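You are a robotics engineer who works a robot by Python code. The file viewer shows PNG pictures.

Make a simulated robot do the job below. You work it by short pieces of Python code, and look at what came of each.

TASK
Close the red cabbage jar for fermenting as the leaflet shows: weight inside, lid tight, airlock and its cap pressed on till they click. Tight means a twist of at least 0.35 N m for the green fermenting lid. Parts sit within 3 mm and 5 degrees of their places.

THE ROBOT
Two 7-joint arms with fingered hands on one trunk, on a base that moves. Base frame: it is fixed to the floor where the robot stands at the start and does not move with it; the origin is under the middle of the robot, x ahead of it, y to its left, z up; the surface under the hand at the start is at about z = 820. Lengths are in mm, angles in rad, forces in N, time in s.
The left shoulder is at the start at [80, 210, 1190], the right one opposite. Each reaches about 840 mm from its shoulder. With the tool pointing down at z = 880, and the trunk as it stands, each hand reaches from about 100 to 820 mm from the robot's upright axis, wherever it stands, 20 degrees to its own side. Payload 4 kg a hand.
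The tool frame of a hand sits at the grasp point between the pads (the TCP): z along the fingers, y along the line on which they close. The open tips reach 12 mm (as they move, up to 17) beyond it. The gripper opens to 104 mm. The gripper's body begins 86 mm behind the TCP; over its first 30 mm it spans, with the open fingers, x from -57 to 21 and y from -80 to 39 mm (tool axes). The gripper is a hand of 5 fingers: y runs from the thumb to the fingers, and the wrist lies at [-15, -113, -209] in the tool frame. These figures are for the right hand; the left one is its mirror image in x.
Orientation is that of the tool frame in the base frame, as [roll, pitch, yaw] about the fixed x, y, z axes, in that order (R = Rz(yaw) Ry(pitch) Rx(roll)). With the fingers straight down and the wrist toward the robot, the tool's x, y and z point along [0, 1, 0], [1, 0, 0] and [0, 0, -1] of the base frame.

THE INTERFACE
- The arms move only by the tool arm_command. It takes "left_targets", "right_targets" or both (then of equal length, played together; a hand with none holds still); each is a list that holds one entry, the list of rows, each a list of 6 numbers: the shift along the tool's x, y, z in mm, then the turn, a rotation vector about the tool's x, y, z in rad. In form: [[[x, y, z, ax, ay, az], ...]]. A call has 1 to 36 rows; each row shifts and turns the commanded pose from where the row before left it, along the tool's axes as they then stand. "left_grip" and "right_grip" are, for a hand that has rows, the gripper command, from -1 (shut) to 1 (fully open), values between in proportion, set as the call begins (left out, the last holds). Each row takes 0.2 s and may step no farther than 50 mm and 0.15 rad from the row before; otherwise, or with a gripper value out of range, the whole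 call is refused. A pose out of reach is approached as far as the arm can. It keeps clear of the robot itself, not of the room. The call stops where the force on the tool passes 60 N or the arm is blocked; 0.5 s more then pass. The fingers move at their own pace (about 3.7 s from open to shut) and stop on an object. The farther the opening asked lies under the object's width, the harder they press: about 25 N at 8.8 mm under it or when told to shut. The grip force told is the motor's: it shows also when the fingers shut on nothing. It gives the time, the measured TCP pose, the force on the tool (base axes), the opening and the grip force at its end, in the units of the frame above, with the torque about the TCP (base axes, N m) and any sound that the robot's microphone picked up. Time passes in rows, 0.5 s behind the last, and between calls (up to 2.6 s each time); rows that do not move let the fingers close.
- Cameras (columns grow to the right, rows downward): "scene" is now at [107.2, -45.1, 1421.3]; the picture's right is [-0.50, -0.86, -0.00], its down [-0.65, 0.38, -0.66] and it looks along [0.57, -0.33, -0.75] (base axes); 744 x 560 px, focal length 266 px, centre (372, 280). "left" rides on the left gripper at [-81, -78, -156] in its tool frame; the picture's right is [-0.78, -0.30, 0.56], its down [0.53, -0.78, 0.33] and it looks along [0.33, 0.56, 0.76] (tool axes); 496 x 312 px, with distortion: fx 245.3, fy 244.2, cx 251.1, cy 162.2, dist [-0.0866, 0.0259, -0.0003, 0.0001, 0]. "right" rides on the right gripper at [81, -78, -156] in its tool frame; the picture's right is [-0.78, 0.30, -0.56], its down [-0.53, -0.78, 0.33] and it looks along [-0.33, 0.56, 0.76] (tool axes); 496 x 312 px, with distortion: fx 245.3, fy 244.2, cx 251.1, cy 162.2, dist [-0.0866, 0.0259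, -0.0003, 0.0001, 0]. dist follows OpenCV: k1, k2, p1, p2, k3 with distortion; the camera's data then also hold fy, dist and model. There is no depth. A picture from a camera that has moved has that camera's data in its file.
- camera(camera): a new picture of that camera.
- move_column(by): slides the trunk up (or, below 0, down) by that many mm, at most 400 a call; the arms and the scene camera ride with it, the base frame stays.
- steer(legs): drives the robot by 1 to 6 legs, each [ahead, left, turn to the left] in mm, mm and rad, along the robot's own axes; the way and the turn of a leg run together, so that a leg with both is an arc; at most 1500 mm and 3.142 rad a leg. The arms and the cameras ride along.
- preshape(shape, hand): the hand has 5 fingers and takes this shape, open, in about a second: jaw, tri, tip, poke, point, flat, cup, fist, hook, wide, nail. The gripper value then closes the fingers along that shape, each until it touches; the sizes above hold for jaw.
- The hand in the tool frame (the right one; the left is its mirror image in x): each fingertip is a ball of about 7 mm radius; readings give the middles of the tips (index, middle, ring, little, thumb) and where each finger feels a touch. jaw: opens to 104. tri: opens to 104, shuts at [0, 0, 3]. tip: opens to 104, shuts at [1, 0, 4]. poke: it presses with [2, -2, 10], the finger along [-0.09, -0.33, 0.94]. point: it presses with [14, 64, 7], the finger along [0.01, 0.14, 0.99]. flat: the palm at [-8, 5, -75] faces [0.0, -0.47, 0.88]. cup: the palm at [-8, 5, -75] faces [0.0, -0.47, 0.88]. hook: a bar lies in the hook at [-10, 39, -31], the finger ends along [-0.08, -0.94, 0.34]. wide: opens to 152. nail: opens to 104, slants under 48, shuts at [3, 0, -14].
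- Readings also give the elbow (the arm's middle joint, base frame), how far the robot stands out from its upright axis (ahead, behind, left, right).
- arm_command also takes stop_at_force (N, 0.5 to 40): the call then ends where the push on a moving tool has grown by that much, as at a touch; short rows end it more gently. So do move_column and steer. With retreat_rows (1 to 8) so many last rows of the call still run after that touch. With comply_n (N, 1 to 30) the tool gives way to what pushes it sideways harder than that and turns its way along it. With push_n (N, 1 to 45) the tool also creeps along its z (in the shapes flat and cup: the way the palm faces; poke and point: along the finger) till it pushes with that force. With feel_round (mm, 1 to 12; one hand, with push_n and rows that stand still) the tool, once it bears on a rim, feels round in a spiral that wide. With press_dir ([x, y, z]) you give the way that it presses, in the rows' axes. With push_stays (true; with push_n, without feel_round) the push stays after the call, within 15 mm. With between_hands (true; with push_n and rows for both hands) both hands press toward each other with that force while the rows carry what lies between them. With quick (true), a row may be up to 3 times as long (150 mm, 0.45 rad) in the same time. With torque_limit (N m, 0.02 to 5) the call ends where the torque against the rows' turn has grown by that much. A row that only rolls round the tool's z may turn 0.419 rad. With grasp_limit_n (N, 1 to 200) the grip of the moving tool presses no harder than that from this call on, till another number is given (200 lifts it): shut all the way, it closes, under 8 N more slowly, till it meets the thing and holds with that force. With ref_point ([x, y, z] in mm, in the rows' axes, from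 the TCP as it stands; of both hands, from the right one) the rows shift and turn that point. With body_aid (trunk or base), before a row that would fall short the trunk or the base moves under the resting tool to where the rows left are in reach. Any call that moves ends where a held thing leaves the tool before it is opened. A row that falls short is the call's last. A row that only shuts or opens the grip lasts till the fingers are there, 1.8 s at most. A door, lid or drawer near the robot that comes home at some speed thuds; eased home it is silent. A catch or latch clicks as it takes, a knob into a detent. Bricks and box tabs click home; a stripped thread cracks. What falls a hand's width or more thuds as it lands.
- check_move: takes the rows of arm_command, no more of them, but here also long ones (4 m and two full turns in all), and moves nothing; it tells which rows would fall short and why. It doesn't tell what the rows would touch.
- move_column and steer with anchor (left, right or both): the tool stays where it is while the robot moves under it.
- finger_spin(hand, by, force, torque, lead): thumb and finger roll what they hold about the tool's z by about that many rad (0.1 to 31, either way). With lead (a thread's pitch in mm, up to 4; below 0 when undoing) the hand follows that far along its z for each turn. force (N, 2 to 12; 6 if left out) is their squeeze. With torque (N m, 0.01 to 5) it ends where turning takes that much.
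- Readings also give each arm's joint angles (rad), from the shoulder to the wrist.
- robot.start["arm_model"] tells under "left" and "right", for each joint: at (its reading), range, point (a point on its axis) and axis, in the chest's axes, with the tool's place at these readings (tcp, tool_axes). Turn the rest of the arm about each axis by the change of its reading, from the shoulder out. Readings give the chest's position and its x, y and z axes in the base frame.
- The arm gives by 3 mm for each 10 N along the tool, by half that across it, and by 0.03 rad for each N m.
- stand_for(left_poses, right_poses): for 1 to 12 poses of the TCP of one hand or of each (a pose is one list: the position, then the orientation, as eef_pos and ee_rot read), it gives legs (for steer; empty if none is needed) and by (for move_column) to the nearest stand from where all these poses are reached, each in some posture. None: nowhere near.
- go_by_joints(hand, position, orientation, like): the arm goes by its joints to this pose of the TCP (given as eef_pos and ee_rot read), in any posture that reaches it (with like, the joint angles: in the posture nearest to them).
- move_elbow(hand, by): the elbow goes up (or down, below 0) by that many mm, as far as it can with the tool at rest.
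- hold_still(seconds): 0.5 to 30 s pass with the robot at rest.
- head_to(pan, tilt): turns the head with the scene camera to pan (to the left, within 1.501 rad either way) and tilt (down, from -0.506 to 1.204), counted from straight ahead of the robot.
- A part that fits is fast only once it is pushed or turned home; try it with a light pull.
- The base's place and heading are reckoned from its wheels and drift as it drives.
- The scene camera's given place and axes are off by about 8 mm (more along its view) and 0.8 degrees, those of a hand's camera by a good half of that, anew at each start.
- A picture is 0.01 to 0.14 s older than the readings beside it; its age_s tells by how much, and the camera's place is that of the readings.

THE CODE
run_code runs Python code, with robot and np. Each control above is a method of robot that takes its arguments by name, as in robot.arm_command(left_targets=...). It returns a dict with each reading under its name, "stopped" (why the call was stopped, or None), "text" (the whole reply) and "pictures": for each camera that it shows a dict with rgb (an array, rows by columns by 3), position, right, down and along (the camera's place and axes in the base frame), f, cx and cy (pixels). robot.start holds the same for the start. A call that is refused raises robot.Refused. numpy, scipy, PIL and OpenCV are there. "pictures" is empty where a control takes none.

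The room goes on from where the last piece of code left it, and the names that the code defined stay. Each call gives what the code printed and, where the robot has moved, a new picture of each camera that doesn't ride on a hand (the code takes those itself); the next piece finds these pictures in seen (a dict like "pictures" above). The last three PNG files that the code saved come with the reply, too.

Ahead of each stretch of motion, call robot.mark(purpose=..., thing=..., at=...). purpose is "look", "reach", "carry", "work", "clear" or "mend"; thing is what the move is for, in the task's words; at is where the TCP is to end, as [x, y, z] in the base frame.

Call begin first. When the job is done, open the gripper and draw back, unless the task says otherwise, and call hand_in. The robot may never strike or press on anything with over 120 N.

Request:
begin()

```text
The code runs in /workdir/runs/start0.
t: 0.0
left_eef_pos: [479.5, -12.4, 1188.9]
left_ee_rot: [-3.139, -0.003, 1.57]
left_ft_force: [0.6, 0.3, -0.6]
left_torque: [-0.05, 0.0, 0.03]
left_opening: 103.8
left_finger_force: 0.1
left_shape: jaw
left_fingertips: [[-5.7, 58.0, 3.3], [11.2, 58.6, 4.7], [27.6, 60.9, 0.4], [43.0, 56.9, -19.1], [0.5, -58.9, 2.6]]
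left_joint angles: [0.105, 1.763, -0.976, 1.522, 1.038, -2.014, 1.162]
left_elbow: [372.4, 256.7, 1236.1]
right_eef_pos: [373.7, -489.6, 1150.2]
right_ee_rot: [-3.139, -0.001, 1.571]
right_ft_force: [-1.1, -0.3, -0.3]
right_torque: [0.01, -0.01, 0.01]
right_opening: 103.7
right_finger_force: 0.0
right_shape: jaw
right_fingertips: [[5.5, 58.9, 3.3], [-10.2, 59.4, 3.7], [-28.7, 58.9, 0.0], [-43.0, 56.6, -19.0], [-1.0, -59.1, 1.4]]
right_joint angles: [1.384, 1.297, -0.447, 1.63, 1.234, -2.012, -0.115]
right_elbow: [124.2, -490.7, 1091.9]
trunk travel left (down, up): [-565.0, 275.0]
robot x, y, heading: [4.5, 2.9, -0.004]
stands out: [555.0, 270.0, 323.0, 554.0]
chest position: [3.5, -1.3, 1190.7]
chest axes: [[1.0, 0.0, -0.0024], [0.0, 1.0, 0.0014], [0.0024, -0.0014, 1.0]]
head pan, tilt: [-0.527, 0.845]
at 0 s; pictures: scene
```

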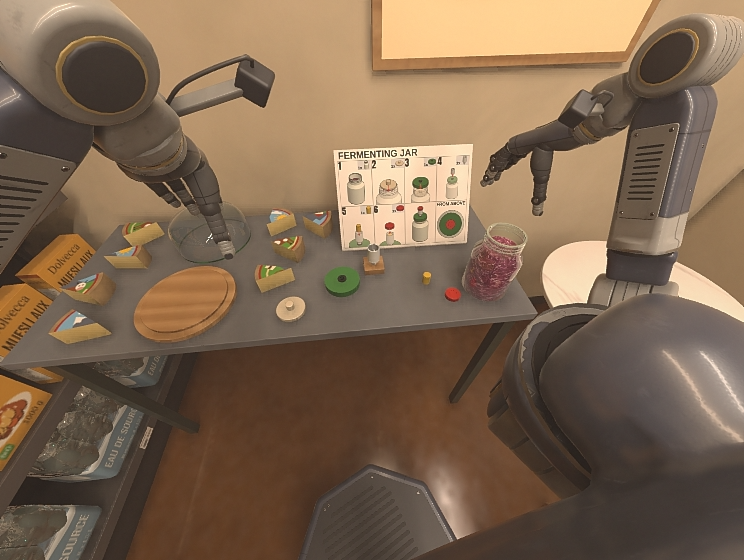

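```python
from PIL import Image
import cv2, json
print(robot.start.keys())
print(robot.start['arm_model'])
def save(p,name,scale=1,crop=None):
    im=Image.fromarray(p['rgb'] if isinstance(p,dict) else p)
    if crop: im=im.crop(crop)
    im=im.resize((int(im.width*scale),int(im.height*scale)),Image.LANCZOS)
    im.save(name)
P0={}
for c in ['scene','left','right']:
    r=robot.camera(camera=c)
    P0[c]=r['pictures'][c]
    print({k:v for k,v in P0[c].items() if k!='rgb'})
save(P0['scene'],'a.png',5,(320,135,490,260))
save(P0['left'],'b.png',2)
save(P0['right'],'c.png',2)
```

```text
dict_keys(['stopped', 'text', 't', 'left_eef_pos', 'left_ee_rot', 'left_ft_force', 'left_torque', 'left_opening', 'left_finger_force', 'left_shape', 'left_fingertips', 'left_joint angles', 'left_elbow', 'right_eef_pos', 'right_ee_rot', 'right_ft_force', 'right_torque', 'right_opening', 'right_finger_force', 'right_shape', 'right_fingertips', 'right_joint angles', 'right_elbow', 'trunk travel left (down, up)', 'robot x, y, heading', 'stands out', 'chest position', 'chest axes', 'head pan, tilt', 'pictures', 'arm_model'])
{'left': {'at': [0.1042, 1.76261, -0.97634, 1.52228, 1.03917, -2.01394, 1.16309], 'range': [[-1.8675, 1.8675], [-1.15192, 2.16421], [-2.56563, 2.56563], [0.03491, 2.56563], [-2.86234, 2.86234], [-2.00713, 2.00713], [-3.00197, 3.00197]], 'point': [[77.0, 211.8, 70.0], [77.2, 211.7, 0.0], [165.0, 220.9, 17.3], [370.4, 259.1, 46.8], [353.4, 176.7, 97.2], [358.7, 7.8, 211.3], [401.1, 7.7, 155.6]], 'axis': [[-0.0024, 0.0014, 1.0], [0.104, -0.9946, 0.0017], [-0.9759, -0.1024, -0.1927], [0.2172, -0.5417, -0.812], [-0.0262, 0.8283, -0.5596], [-0.7311, -0.3977, -0.5544], [-0.6047, 0.0014, 0.7964]], 'slides': [False, False, False, False, False, False, False], 'tcp': [473.0, -7.6, 2.6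], 'tool_axes': [[-0.0002, 1.0, -0.0018], [1.0, 0.0002, 0.0037], [0.0037, -0.0018, -1.0]]}, 'right': {'at': [1.38405, 1.29591, -0.44646, 1.63066, 1.23308, -2.01306, -0.11502], 'range': [[-1.8675, 1.8675], [-1.15192, 2.16421], [-2.56563, 2.56563], [0.03491, 2.56563], [-2.86234, 2.86234], [-2.00713, 2.00713], [-3.00197, 3.00197]], 'point': [[77.0, -208.2, 70.6], [77.2, -208.3, 0.6], [93.3, -293.4, -23.7], [121.6, -488.9, -97.7], [161.3, -479.7, -8.5], [254.3, -500.5, 171.9], [296.7, -500.6, 116.1]], 'axis': [[0.0024, -0.0014, -1.0], [-0.9826, -0.1857, -0.002], [0.1793, -0.9461, -0.2696], [-0.8655, -0.282, 0.414], [0.4561, -0.1022, 0.884], [-0.0914, -0.9935, -0.0676], [0.6048, -0.0014, -0.7964]], 'slides': [False, False, False, False, False, False, False], 'tcp': [368.6, -485.9, -37.0], 'tool_axes': [[0.0001, 1.0, -0.0018], [1.0, -0.0001, 0.0037], [0.0037, -0.0018, -1.0]]}}
{'position': array([ 107.2,  -45.1, 1421.3]), 'right': array([-5.037e-01, -8.639e-01, -1.000e-04]), 'down': array([-0.6472,  0.3774, -0.6623]), 'along': array([ 0.5722, -0.3335, -0.7492]), 'f': 266.2, 'cx': 372.0, 'cy': 280.0, 'age_s': 0.045}
{'position': array([ 399.7,  -92.6, 1345.9]), 'right': array([-0.2964, -0.7763, -0.5564]), 'down': array([-0.7773,  0.5346, -0.3317]), 'along': array([ 0.5549,  0.3341, -0.7619]), 'f': 245.3, 'cx': 251.1, 'cy': 162.2, 'fy': 244.2, 'dist': array([-0.0866,  0.0259, -0.0003,  0.0001,  0.    ]), 'model': 'radial', 'age_s': 0.049}
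{'position': array([ 296.6, -407.2, 1304.2]), 'right': array([ 0.2971, -0.7767,  0.5554]), 'down': array([-0.7766, -0.535 , -0.3327]), 'along': array([ 0.5555, -0.3325, -0.7622]), 'f': 245.3, 'cx': 251.1, 'cy': 162.2, 'fy': 244.2, 'dist': array([-0.0866,  0.0259, -0.0003,  0.0001,  0.    ]), 'model': 'radial', 'age_s': 0.042}
at 0 s; pictures: a.png, b.png, c.png
```

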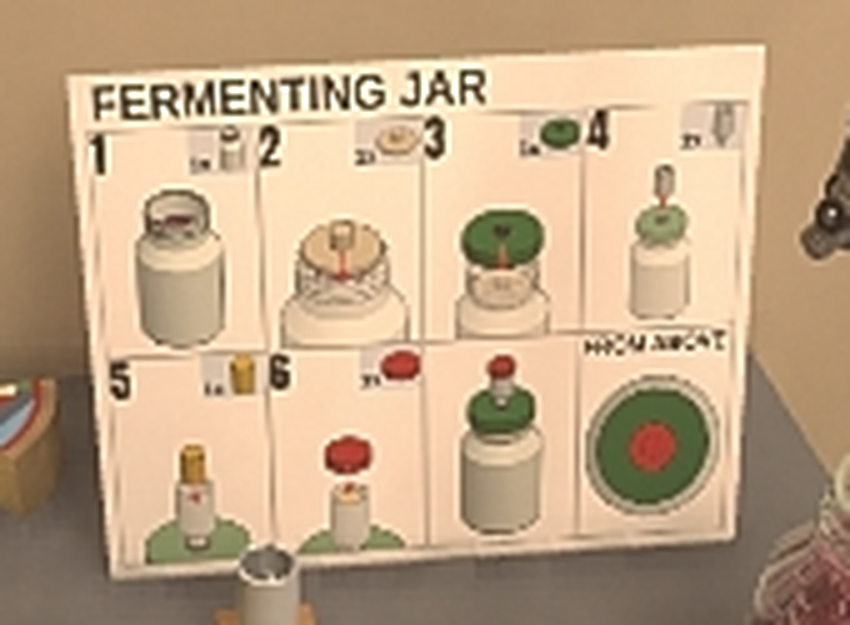

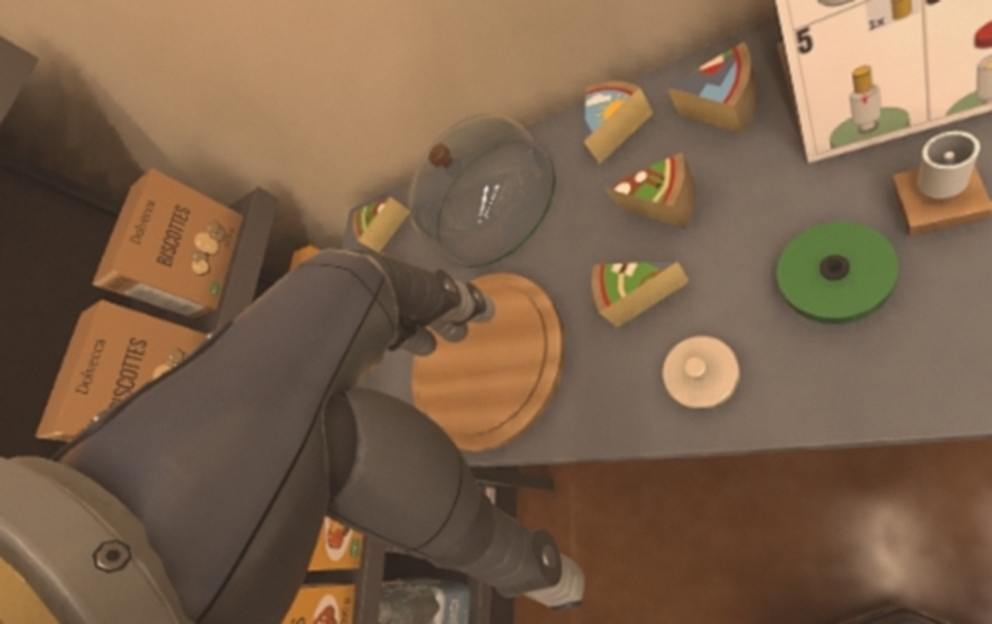

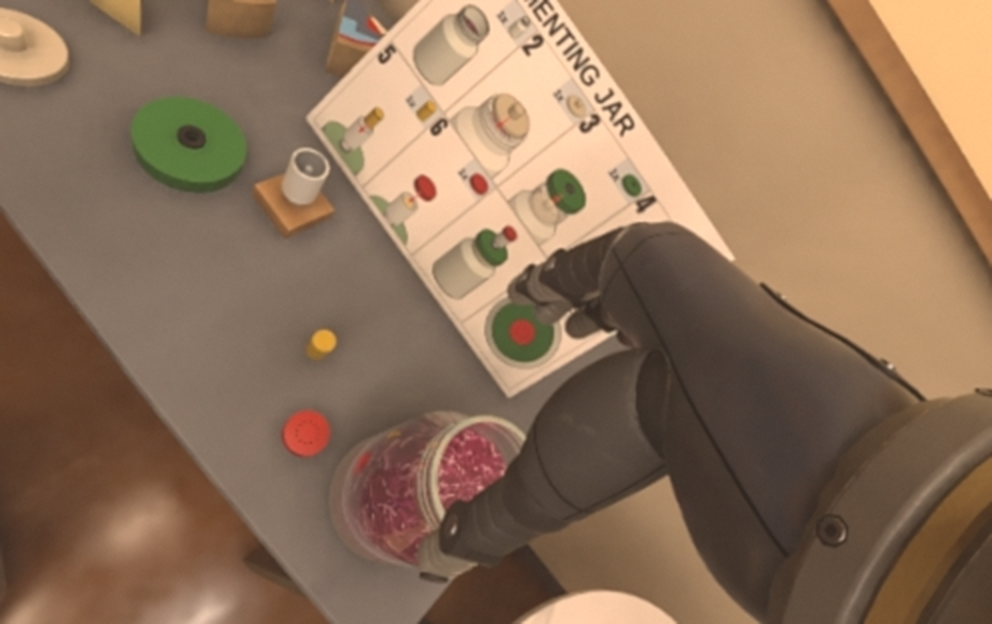

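```python
def avgpic(c,n=8):
    ps=[robot.camera(camera=c)['pictures'][c] for _ in range(n)]
    p=dict(ps[-1]); p['rgb']=np.clip(np.mean([q['rgb'].astype(float) for q in ps],0)+.5,0,255).astype(np.uint8)
    return p
P0={c:avgpic(c) for c in ['scene','left','right']}
from PIL import ImageDraw
def zoom(p,name,crop,scale,step=10,pts=None,gain=1):
    rgb=p['rgb'] if isinstance(p,dict) else p
    rgb=np.clip(rgb*float(gain),0,255).astype(np.uint8)
    im=Image.fromarray(rgb).crop(crop)
    im=im.resize((int(im.width*scale),int(im.height*scale)),Image.BICUBIC)
    d=ImageDraw.Draw(im)
    if step:
        for x in range((crop[0]//step+1)*step,crop[2],step):
            X=(x-crop[0]+.5)*scale; d.line([X,0,X,8],fill=(0,255,255)); d.text((X+2,8),str(x),fill=(0,255,255))
        for y in range((crop[1]//step+1)*step,crop[3],step):
            Y=(y-crop[1]+.5)*scale; d.line([0,Y,8,Y],fill=(0,255,255)); d.text((10,Y-5),str(y),fill=(0,255,255))
    if pts is not None:
        for (x,y) in pts:
            X=(x-crop[0]+.5)*scale;Y=(y-crop[1]+.5)*scale
            d.ellipse([X-1,Y-1,X+1,Y+1],fill=(0,255,255))
    im.save(name)
zoom(P0['scene'],'a.png',(265,230,405,335),8)
zoom(P0['scene'],'b.png',(410,210,550,325),8)
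zoom(P0['right'],'c.png',(145,0,375,205),5)
print(robot.camera(camera='scene')['t'] if 't' in robot.camera(camera='scene') else '')
```

```text
at 0 s; pictures: a.png, b.png, c.png
```

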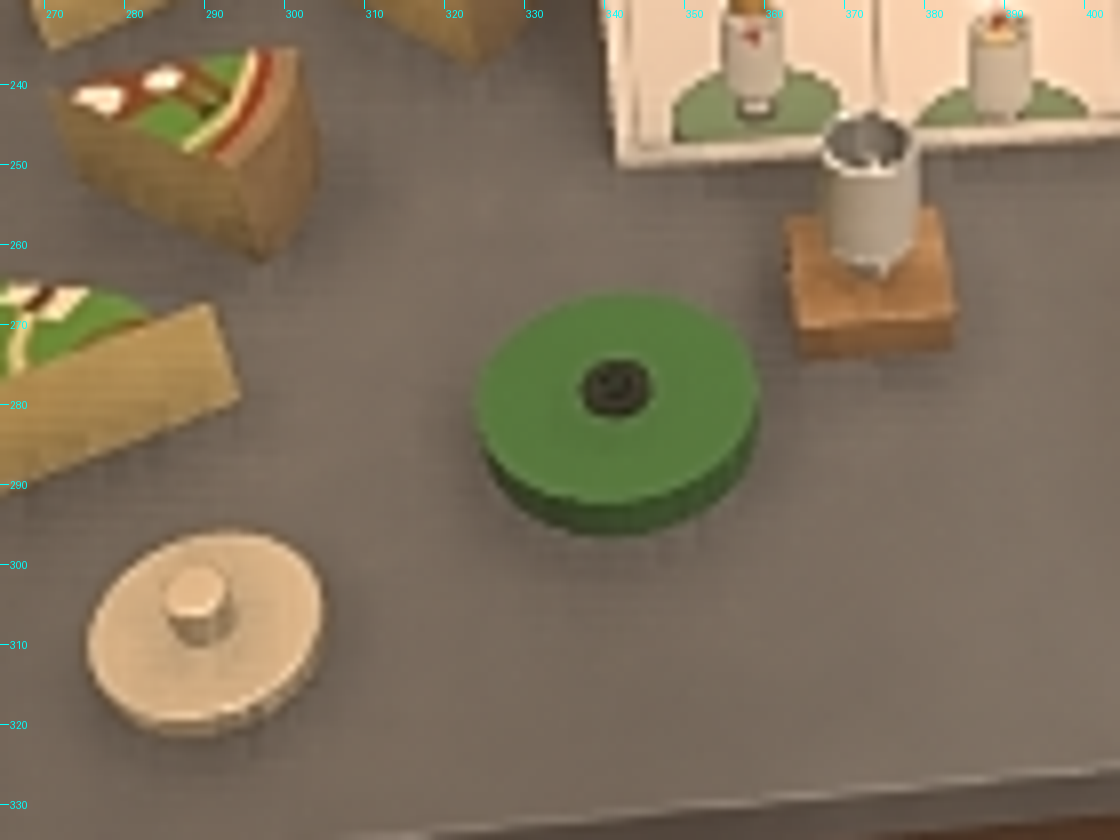

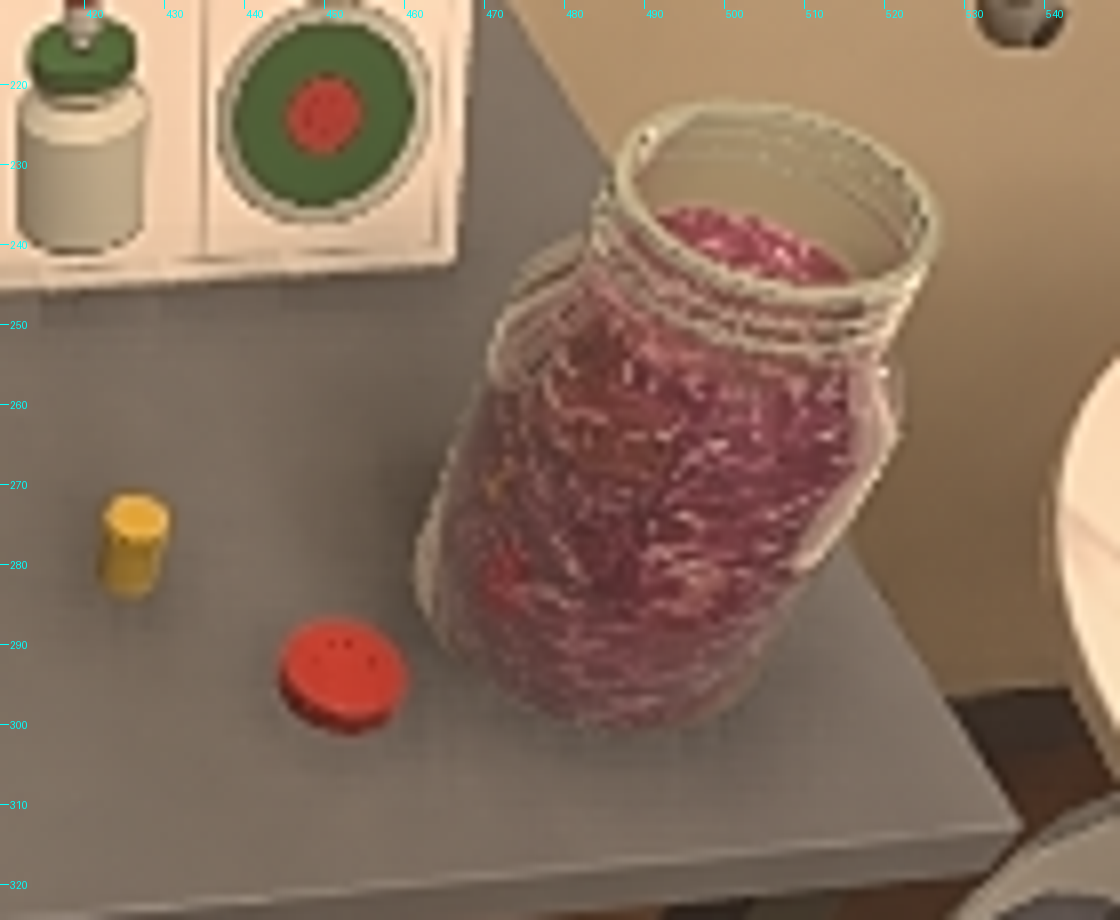

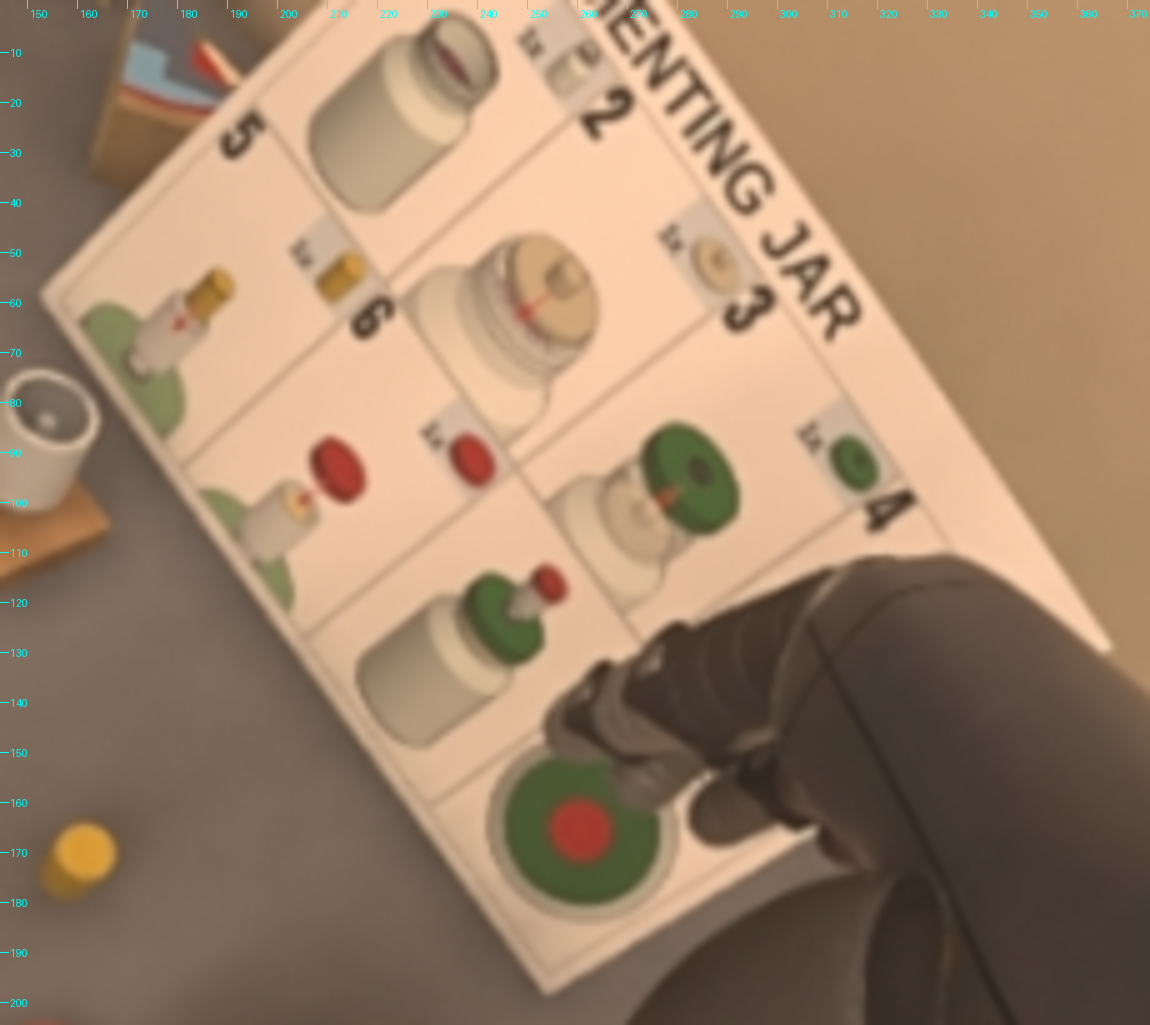

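```python
zoom(P0['right'],'a.png',(0,0,180,130),6)
zoom(P0['right'],'b.png',(130,155,280,295),7)
zoom(P0['left'],'c.png',(320,55,496,215),6)
```

```text
at 0 s; pictures: a.png, b.png, c.png
```

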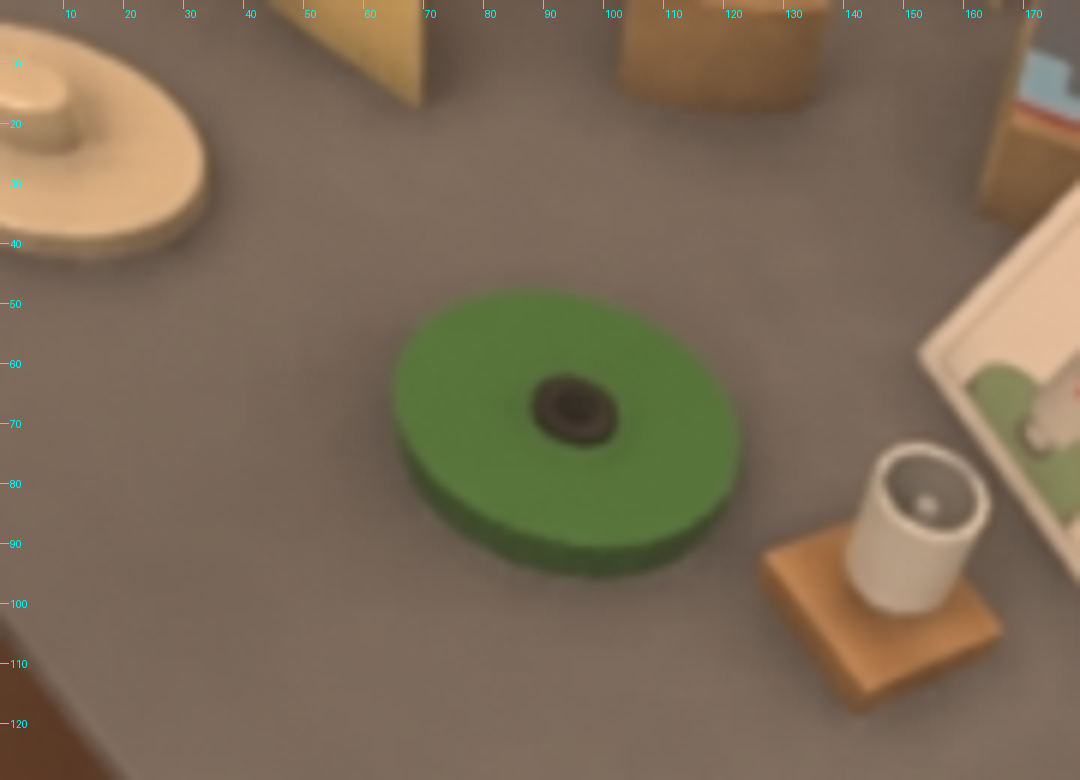

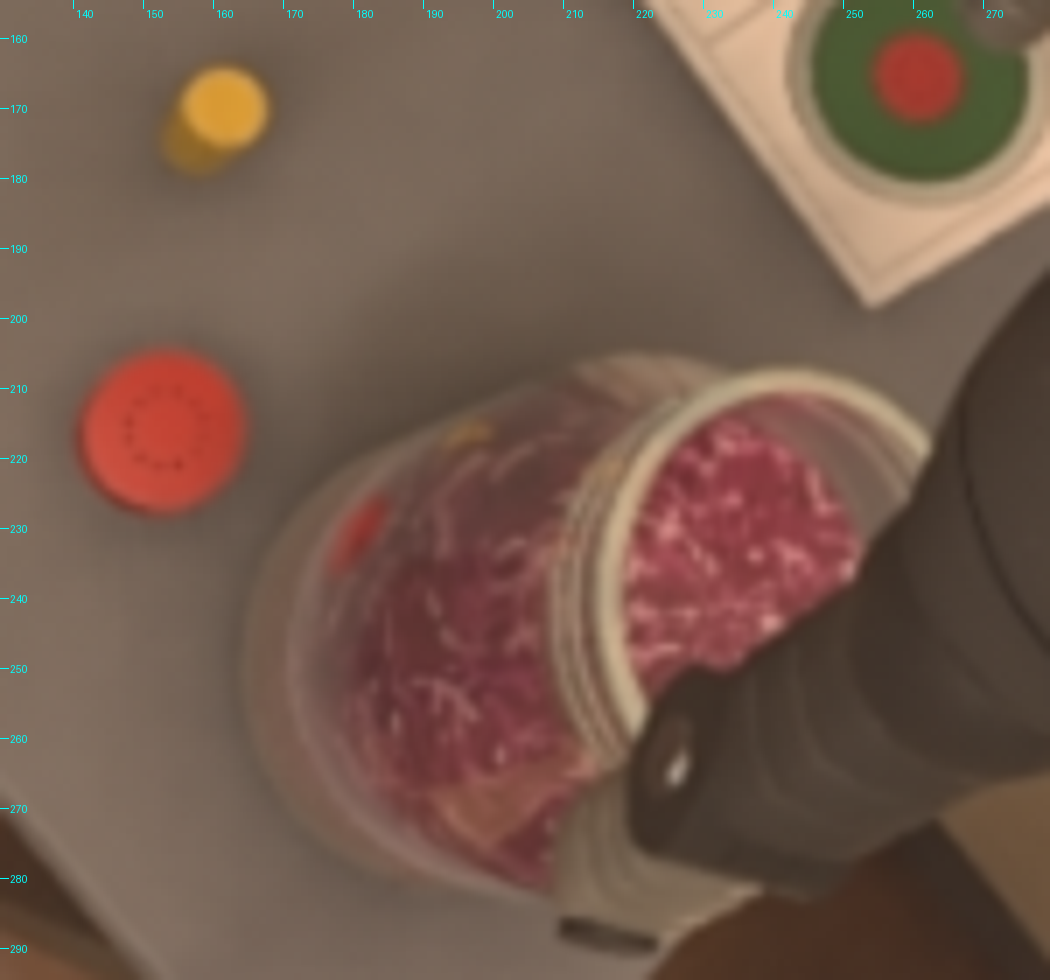

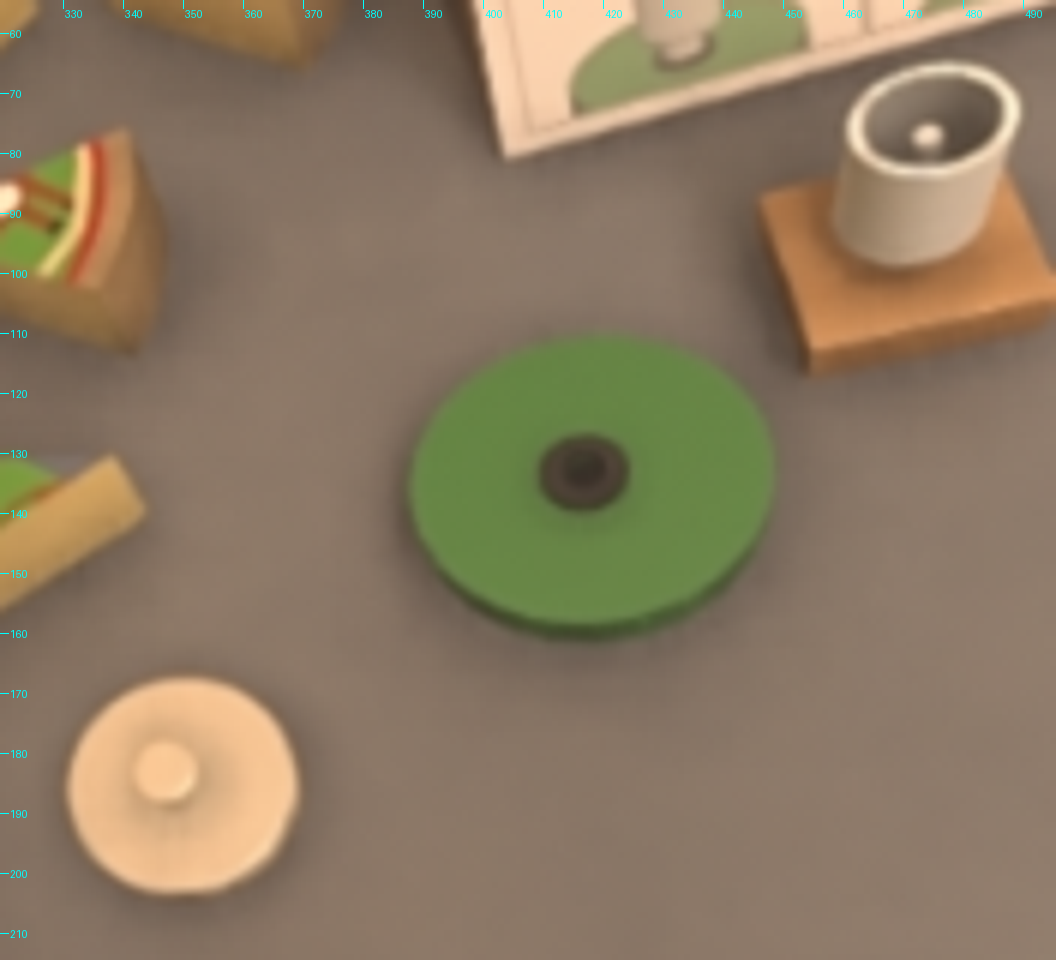

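```python
from scipy.spatial.transform import Rotation as Rot
from scipy.optimize import least_squares
np.set_printoptions(precision=3,suppress=True,linewidth=160)
def camR(p): return np.array([p['right'],p['down'],p['along']]).T
def Kd(p):
    K=np.array([[p['f'],0,p['cx']],[0,p.get('fy',p['f']),p['cy']],[0,0,1.]])
    return K,np.array(p.get('dist',np.zeros(5)),float)
def ray(p,uv):
    K,d=Kd(p)
    n=cv2.undistortPointsIter(np.array([[uv]],float),K,d,None,None,(3,50,1e-9))[0,0]
    v=camR(p)@np.array([n[0],n[1],1]); return np.array(p['position'],float),v/np.linalg.norm(v)
def proj(p,X):
    X=np.atleast_2d(np.array(X,float)); K,d=Kd(p)
    c=(X-p['position'])@camR(p)
    x=c[:,0]/c[:,2];y=c[:,1]/c[:,2];r2=x*x+y*y
    k=1+d[0]*r2+d[1]*r2**2+d[4]*r2**3
    xd=x*k+2*d[2]*x*y+d[3]*(r2+2*x*x); yd=y*k+d[2]*(r2+2*y*y)+2*d[3]*x*y
    return np.c_[K[0,0]*xd+K[0,2],K[1,1]*yd+K[1,2]]
def onz(p,uv,z):
    o,v=ray(p,uv); return o+v*(z-o[2])/v[2]
def tri(obs):
    A=np.zeros((3,3));b=np.zeros(3);rs=[ray(p,uv) for p,uv in obs]
    for o,v in rs:
        M=np.eye(3)-np.outer(v,v);A+=M;b+=M@o
    X=np.linalg.solve(A,b)
    return X,[round(float(np.linalg.norm(np.cross(X-o,v))),1) for o,v in rs]
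def Z(crop,s): return lambda X,Y:(crop[0]+X/s-.5,crop[1]+Y/s-.5)
sa=Z((265,230),8);sb=Z((410,210),8);ra=Z((0,0),6);rb=Z((130,155),7);lc=Z((320,55),6)
S,L,R_=P0['scene'],P0['left'],P0['right']
OBS0={
'grommet':[(S,sa(616,386)),(R_,ra(575,408)),(L,lc(585,470))],
'knob':[(S,sa(196,590)),(R_,ra(22,85)),(L,lc(166,770))],
'airtop':[(S,sa(870,142)),(R_,ra(931,490)),(L,lc(933,119))],
'yellow':[(S,sb(136,517)),(R_,rb(225,107))],
'red':[(S,sb(344,668)),(R_,rb(163,430))],
'leafBL':[(S,sa(618,167)),(R_,ra(918,353)),(L,lc(505,160))],
'leafBR':[(S,sb(455,264)),(R_,rb(872,309))],
'blockFL':[(S,sa(798,326)),(R_,ra(763,556)),(L,lc(812,346))],
'blockFR':[(S,sa(958,314)),(R_,ra(868,692))],
}
for k,o in OBS0.items(): print(k,*tri(o))
print('jar',tri([(S,sb(778,205)),(R_,rb(790,585))]))
for uv in [sb(1020,828),sb(100,912),sa(1120,765),sa(400,832),(0,364),sb(512,0)]: print(onz(S,uv,820))
for uv in [(333,149),(473,144)]: print(ray(S,uv))
print('leafTR',tri([(S,(472.7,143.5)),(R_,Z((145,0),5)(1113,650))]))
```

```text
grommet [ 601.284 -223.817  845.937] [5.8, 4.1, 6.2]
knob [585.855 -63.185 848.029] [4.1, 4.5, 6.9]
airtop [ 611.546 -334.737  905.673] [7.4, 3.6, 6.5]
yellow [ 479.474 -437.086  865.668] [6.0, 6.0]
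red [ 401.632 -468.541  844.412] [7.9, 7.9]
leafBL [ 726.645 -282.138  827.239] [7.3, 3.9, 7.6]
leafBR [ 535.232 -643.973  854.612] [8.1, 8.1]
blockFL [ 597.976 -296.507  841.961] [6.7, 3.1, 5.8]
blockFR [ 567.124 -351.977  853.123] [4.7, 4.7]
jar (array([ 380.903, -558.183, 1027.255]), [10.4, 10.4])
[ 237.213 -639.764  820.   ]
[ 367.954 -349.517  820.   ]
[ 387.087 -306.842  820.   ]
[482.672 -93.52  820.   ]
[779.935 578.037 820.   ]
[ 685.144 -844.459  820.   ]
(array([ 107.2,  -45.1, 1421.3]), array([ 0.858, -0.349, -0.377]))
(array([ 107.2,  -45.1, 1421.3]), array([ 0.6  , -0.721, -0.347]))
leafTR (array([ 625.366, -665.819, 1122.352]), [1.3, 1.3])
at 0 s; pictures: none, as the robot has not moved
```

```python
AM=robot.start['arm_model']
def fk(side,q):
    m=AM[side]; R=np.eye(3);t=np.zeros(3);pts=[]
    for i in range(7):
        a=np.array(m['axis'][i]);a=a/np.linalg.norm(a);p=np.array(m['point'][i])
        pts.append(R@p+t)
        Ri=Rot.from_rotvec(a*(q[i]-m['at'][i])).as_matrix()
        t=R@(p-Ri@p)+t;R=R@Ri
    return R@np.array(m['tcp'])+t,R@np.array(m['tool_axes']).T,np.array(pts)
def ik(side,p,Rt,q0=None,marg=0.05):
    m=AM[side];lo,hi=np.array(m['range']).T;lo=lo+marg;hi=hi-marg
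    q0=np.clip(m['at'] if q0 is None else q0,lo+1e-3,hi-1e-3)
    def f(q):
        a,b,_=fk(side,q); return np.r_[a-p,300*Rot.from_matrix(Rt@b.T).as_rotvec(),0.5*(q-q0)]
    s=least_squares(f,q0,bounds=(lo,hi),max_nfev=40)
    return s.x,np.linalg.norm(s.fun[:6])
def Rdown(a): # a: heading of the tool's y in the base frame
    return Rot.from_euler('z',a).as_matrix()@np.array([[0,1,0],[1,0,0],[0,0,-1.]])
import time
t0=time.time()
for cz in [1190,1310]:
  for xy in [(500,-100),(560,0),(600,-100),(660,-100)]:
    ok=[]
    for sg in (1,-1):
        q=None
        for a in np.arange(-30,-30+sg*181,sg*15):
            q,e=ik('left',np.array([*xy,1020-cz]),Rdown(np.radians(a)),q)
            if e>2: break
            ok.append(a)
    print(cz,xy,min(ok) if ok else None,max(ok) if ok else None)
print(time.time()-t0)
for z in (700,750,820): print([onz(S,uv,z) for uv in [(542,275),(590,241),(552,305),(690,276),(743,315)]])
print(onz(S,(452,401),0),onz(S,(196,431),0),onz(S,(371,464),250))
```

```text
1190 (500, -100) -150 75
1190 (560, 0) -135 90
1190 (600, -100) -90 45
1190 (660, -100) -60 30
1310 (500, -100) -150 90
1310 (560, 0) -135 105
1310 (600, -100) -90 45
1310 (660, -100) -60 15
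3.859776258468628
[array([ 364.35 , -918.591,  700.   ]), array([  388.667, -1257.422,   700.   ]), array([ 259.044, -829.284,  700.   ]), array([   87.893, -1382.771,   700.   ]), array([  -78.118, -1328.205,   700.   ])]
[array([ 346.525, -858.041,  750.   ]), array([  369.156, -1173.385,   750.   ]), array([ 248.518, -774.925,  750.   ]), array([   89.232, -1290.045,   750.   ]), array([  -65.272, -1239.261,   750.   ])]
[array([ 321.569, -773.271,  820.   ]), array([  341.84 , -1055.733,   820.   ]), array([ 233.782, -698.822,  820.   ]), array([   91.105, -1160.228,   820.   ]), array([  -47.288, -1114.74 ,   820.   ])]
[ 278.582 -615.608    0.   ] [787.14  525.724   0.   ] [ 230.194 -112.44   250.   ]
at 0 s; pictures: none, as the robot has not moved
```

```python
def Rz(a): return Rot.from_euler('z',a).as_matrix()
def Rside(a): # right hand, tool z horizontal with heading a, x up
    z=np.array([np.cos(a),np.sin(a),0]);x=np.array([0,0,1.]);return np.array([x,np.cross(z,x),z]).T
objs={'weight':(585,-63,840),'lid':(601,-224,832),'air':(611,-335,890),'yel':(480,-437,852),'red':(402,-468,830),'jar':(385,-565,1020),'top':(385,-565,1150)}
for (bx,by,h,cz) in [(60,-170,-45,1190),(60,-170,-45,1290),(50,-190,-42,1290)]:
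    print('stand',bx,by,h,cz)
    T=lambda p:Rz(np.radians(-h))@(np.array(p,float)-[bx,by,cz])
    for k,p in objs.items():
        o=[]
        for a in (30,0,-30,-60):
            q,e=ik('left',T(p),Rdown(np.radians(a)));o.append((a,round(e),round(q[5],2)))
        print(k,T(p).round(),o)
    ok=[]
    for sg in (1,-1):
        q=None
        for a in np.arange(-30,-30+sg*181,sg*15):
            q,e=ik('left',T(objs['jar']),Rdown(np.radians(a)),q)
            if e>2: break
            ok.append(a)
    print('range',min(ok),max(ok))
    for a in (45,60,75,90):
        q,e=ik('right',T((385,-565,920)),Rside(np.radians(a)));print(a,q,round(e),fk('right',q)[2][3].round())
```

```text
stand 60 -170 -45 1190
weight [ 296.  447. -350.] [(30, 0, np.float64(-0.57)), (0, 0, np.float64(-1.73)), (-30, 0, np.float64(-1.9)), (-60, 0, np.float64(-1.91))]
lid [ 421.  344. -358.] [(30, 0, np.float64(-1.27)), (0, 0, np.float64(-1.06)), (-30, 0, np.float64(-1.55)), (-60, 0, np.float64(-1.64))]
air [ 506.  273. -300.] [(30, 0, np.float64(-1.51)), (0, 0, np.float64(-1.45)), (-30, 0, np.float64(-1.55)), (-60, 0, np.float64(-1.59))]
yel [ 486.  108. -338.] [(30, 0, np.float64(-1.73)), (0, 0, np.float64(-1.37)), (-30, 0, np.float64(-1.17)), (-60, 0, np.float64(-1.22))]
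red [ 453.   31. -360.] [(30, 0, np.float64(-1.77)), (0, 0, np.float64(-1.43)), (-30, 0, np.float64(-1.2)), (-60, 0, np.float64(-1.11))]
jar [ 509.  -49. -170.] [(30, 0, np.float64(-1.96)), (0, 0, np.float64(-1.71)), (-30, 0, np.float64(-1.43)), (-60, 0, np.float64(-1.37))]
top [509. -49. -40.] [(30, 0, np.float64(-1.96)), (0, 0, np.float64(-1.87)), (-30, 0, np.float64(-1.66)), (-60, 0, np.float64(-1.61))]
range -150 90
45 [ 0.323 -0.248 -0.584  1.715  0.954  0.132  0.487] 0 [ -11. -191. -286.]
60 [ 1.096 -0.349 -0.919  1.693  1.43  -0.588 -0.161] 0 [  11. -115. -277.]
75 [ 1.021 -0.071 -0.911  1.588  1.54  -0.773 -0.034] 0 [  47. -188. -298.]
90 [ 0.795  0.179 -0.757  1.412  1.712 -0.975 -0.031] 0 [  95. -246. -297.]
stand 60 -170 -45 1290
weight [ 296.  447. -450.] [(30, 0, np.float64(-0.59)), (0, 0, np.float64(-0.07)), (-30, 0, np.float64(-1.69)), (-60, 0, np.float64(-1.8))]
lid [ 421.  344. -458.] [(30, 0, np.float64(-0.97)), (0, 0, np.float64(-0.51)), (-30, 0, np.float64(-1.23)), (-60, 0, np.float64(-1.54))]
air [ 506.  273. -400.] [(30, 0, np.float64(-1.34)), (0, 0, np.float64(-1.08)), (-30, 0, np.float64(-1.24)), (-60, 0, np.float64(-1.45))]
yel [ 486.  108. -438.] [(30, 0, np.float64(-1.51)), (0, 0, np.float64(-1.11)), (-30, 0, np.float64(-0.93)), (-60, 0, np.float64(-0.94))]
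red [ 453.   31. -460.] [(30, 0, np.float64(-1.55)), (0, 0, np.float64(-1.21)), (-30, 0, np.float64(-0.88)), (-60, 0, np.float64(-0.67))]
jar [ 509.  -49. -270.] [(30, 0, np.float64(-1.84)), (0, 0, np.float64(-1.53)), (-30, 0, np.float64(-1.23)), (-60, 0, np.float64(-1.15))]
top [ 509.  -49. -140.] [(30, 0, np.float64(-1.96)), (0, 0, np.float64(-1.74)), (-30, 0, np.float64(-1.49)), (-60, 0, np.float64(-1.43))]
range -150 105
45 [ 0.209 -0.173 -0.496  1.34   0.355  0.417  1.163] 0 [   8. -204. -292.]
60 [ 1.049 -0.238 -0.896  1.319  1.993 -0.618 -0.721] 0 [  23. -145. -288.]
75 [ 0.946 -0.003 -0.894  1.215  1.95  -0.785 -0.514] 0 [  57. -207. -299.]
90 [ 0.636  0.211 -0.644  1.029  1.945 -1.022 -0.434] 0 [ 109. -246. -296.]
stand 50 -190 -42 1290
weight [ 313.  452. -450.] [(30, 0, np.float64(-0.59)), (0, 0, np.float64(-0.08)), (-30, 0, np.float64(-1.63)), (-60, 0, np.float64(-1.79))]
lid [ 432.  343. -458.] [(30, 0, np.float64(-0.97)), (0, 0, np.float64(-0.52)), (-30, 0, np.float64(-1.2)), (-60, 0, np.float64(-1.5))]
air [ 514.  268. -400.] [(30, 0, np.float64(-1.32)), (0, 0, np.float64(-1.07)), (-30, 0, np.float64(-1.16)), (-60, 0, np.float64(-1.44))]
yel [ 485.  104. -438.] [(30, 0, np.float64(-1.48)), (0, 0, np.float64(-1.12)), (-30, 0, np.float64(-0.94)), (-60, 0, np.float64(-1.04))]
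red [ 448.   29. -460.] [(30, 0, np.float64(-1.57)), (0, 0, np.float64(-1.23)), (-30, 0, np.float64(-0.84)), (-60, 0, np.float64(-0.69))]
jar [ 500.  -55. -270.] [(30, 0, np.float64(-1.86)), (0, 0, np.float64(-1.56)), (-30, 0, np.float64(-1.25)), (-60, 0, np.float64(-1.16))]
top [ 500.  -55. -140.] [(30, 0, np.float64(-1.96)), (0, 0, np.float64(-1.76)), (-30, 0, np.float64(-1.5)), (-60, 0, np.float64(-1.43))]
range -165 105
45 [ 0.129 -0.203 -0.41   1.365  0.333  0.421  1.186] 0 [  -1. -207. -290.]
60 [ 1.09  -0.292 -0.85   1.343  1.894 -0.686 -0.681] 0 [  19. -128. -283.]
75 [ 1.066 -0.054 -0.931  1.241  1.865 -0.845 -0.488] 0 [  50. -192. -298.]
90 [ 0.666  0.177 -0.625  1.061  1.9   -1.053 -0.419] 0 [ 100. -241. -297.]
at 0 s; pictures: none, as the robot has not moved
```

```python
LAST={}
def upd(r):
    LAST.update({k:v for k,v in r.items() if k not in('pictures',)}); return r
upd(robot.start)
ST0=dict(LAST)
robot.mark(purpose='reach',thing='weight and red cabbage jar',at=[385,-527,1289])
r=upd(robot.steer(legs=[[124,-152,-0.781]]));print(r['stopped'],r['robot x, y, heading'])
r=upd(robot.move_column(by=100))
r=upd(robot.head_to(pan=0.25,tilt=0.88));print(r['text'])
P1={c:avgpic(c) for c in ['scene','left','right']};ST1=dict(LAST)
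save(P1['left'],'b.png',2);save(P1['right'],'c.png',2)
```

```text
stopped in leg 1: the robot was blocked (the scanner: something stands in the base's way); the commanded pose is now the measured one [55.2, -166.6, -0.714]
t: 10.2
left_eef_pos: [410.1, -487.7, 1290.5]
left_ee_rot: [3.141, -0.002, 0.857]
left_ft_force: [1.0, 0.4, 0.7]
left_torque: [-0.03, 0.01, 0.0]
left_opening: 103.8
left_finger_force: 0.2
left_shape: jaw
left_fingertips: [[-5.7, 58.0, 3.3], [11.2, 58.6, 4.7], [27.6, 60.9, 0.4], [43.0, 56.9, -19.1], [0.5, -58.9, 2.6]]
left_joint angles: [0.103, 1.761, -0.977, 1.522, 1.038, -2.016, 1.164]
left_elbow: [507.6, -215.2, 1336.8]
right_eef_pos: [18.5, -780.2, 1249.1]
right_ee_rot: [-3.141, -0.002, 0.854]
right_ft_force: [-0.7, -0.8, 0.6]
right_torque: [-0.01, 0.02, -0.02]
right_opening: 103.7
right_finger_force: 0.1
right_shape: jaw
right_fingertips: [[5.5, 58.9, 3.3], [-10.2, 59.4, 3.7], [-28.7, 58.9, 0.0], [-43.0, 56.6, -19.0], [-1.0, -59.1, 1.4]]
right_joint angles: [1.384, 1.293, -0.447, 1.632, 1.23, -2.012, -0.115]
right_elbow: [-171.3, -620.5, 1191.1]
trunk travel left (down, up): [-665.0, 175.0]
robot x, y, heading: [55.2, -166.6, -0.714]
stands out: [555.0, 270.0, 322.0, 554.0]
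chest position: [57.1, -168.8, 1290.9]
chest axes: [[0.7554, -0.6553, -0.0024], [0.6553, 0.7554, 0.0015], [0.0008, -0.0026, 1.0]]
head pan, tilt: [0.251, 0.881]
stops so far: 1
at 10 s; pictures: scene, b.png, c.png
```

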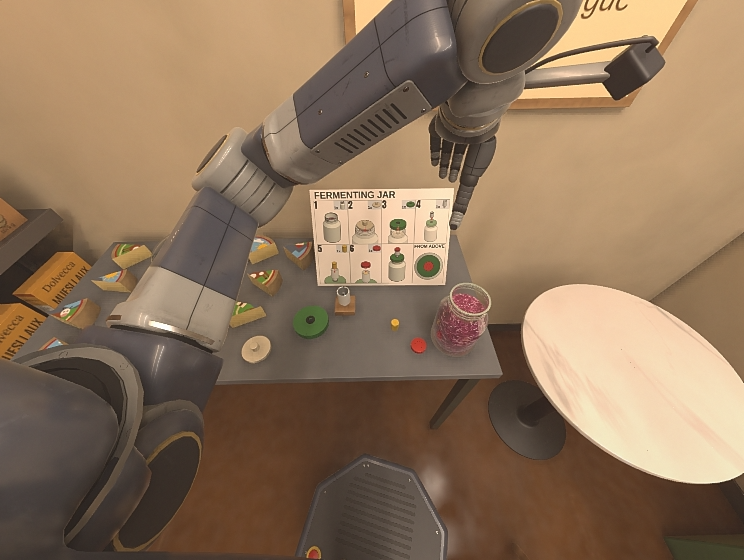

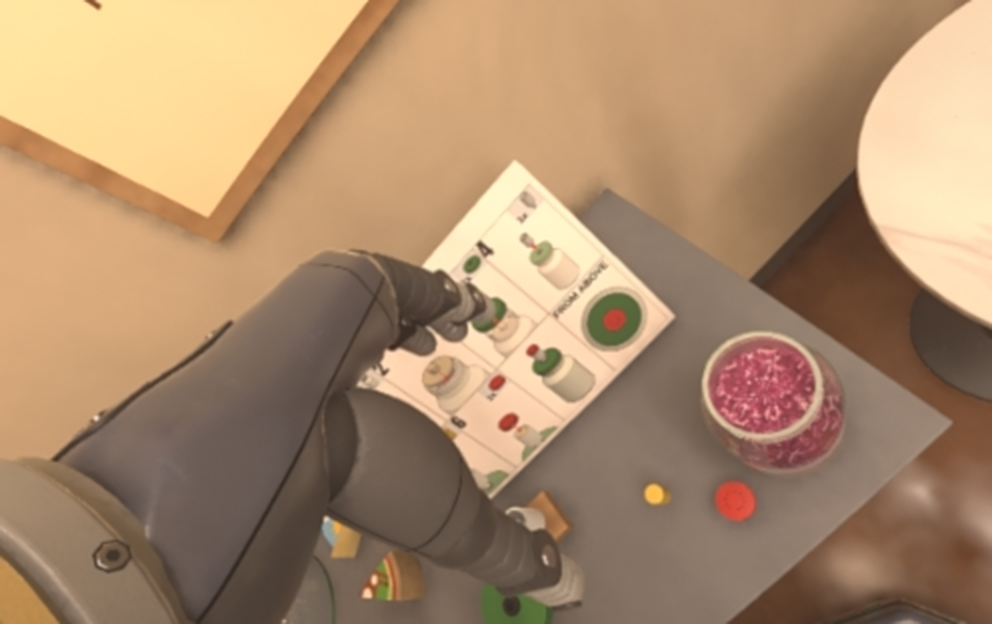

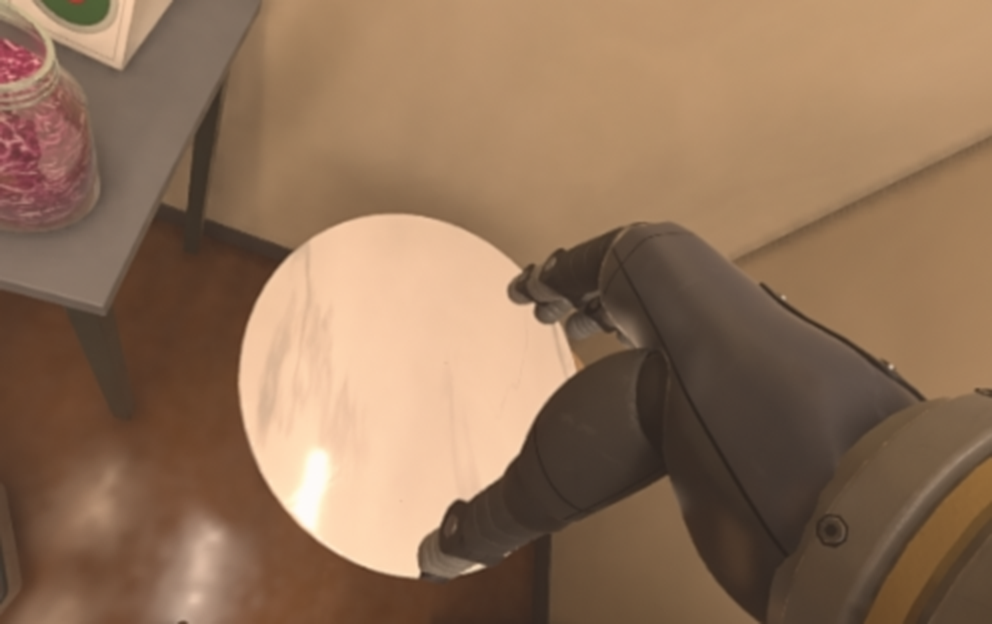

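```python
zoom(P1['scene'],'a.png',(232,272,372,372),8)
zoom(P1['scene'],'b.png',(380,272,510,382),8)
zoom(P1['left'],'c.png',(300,140,485,275),6)
```

```text
at 10 s; pictures: a.png, b.png, c.png
```

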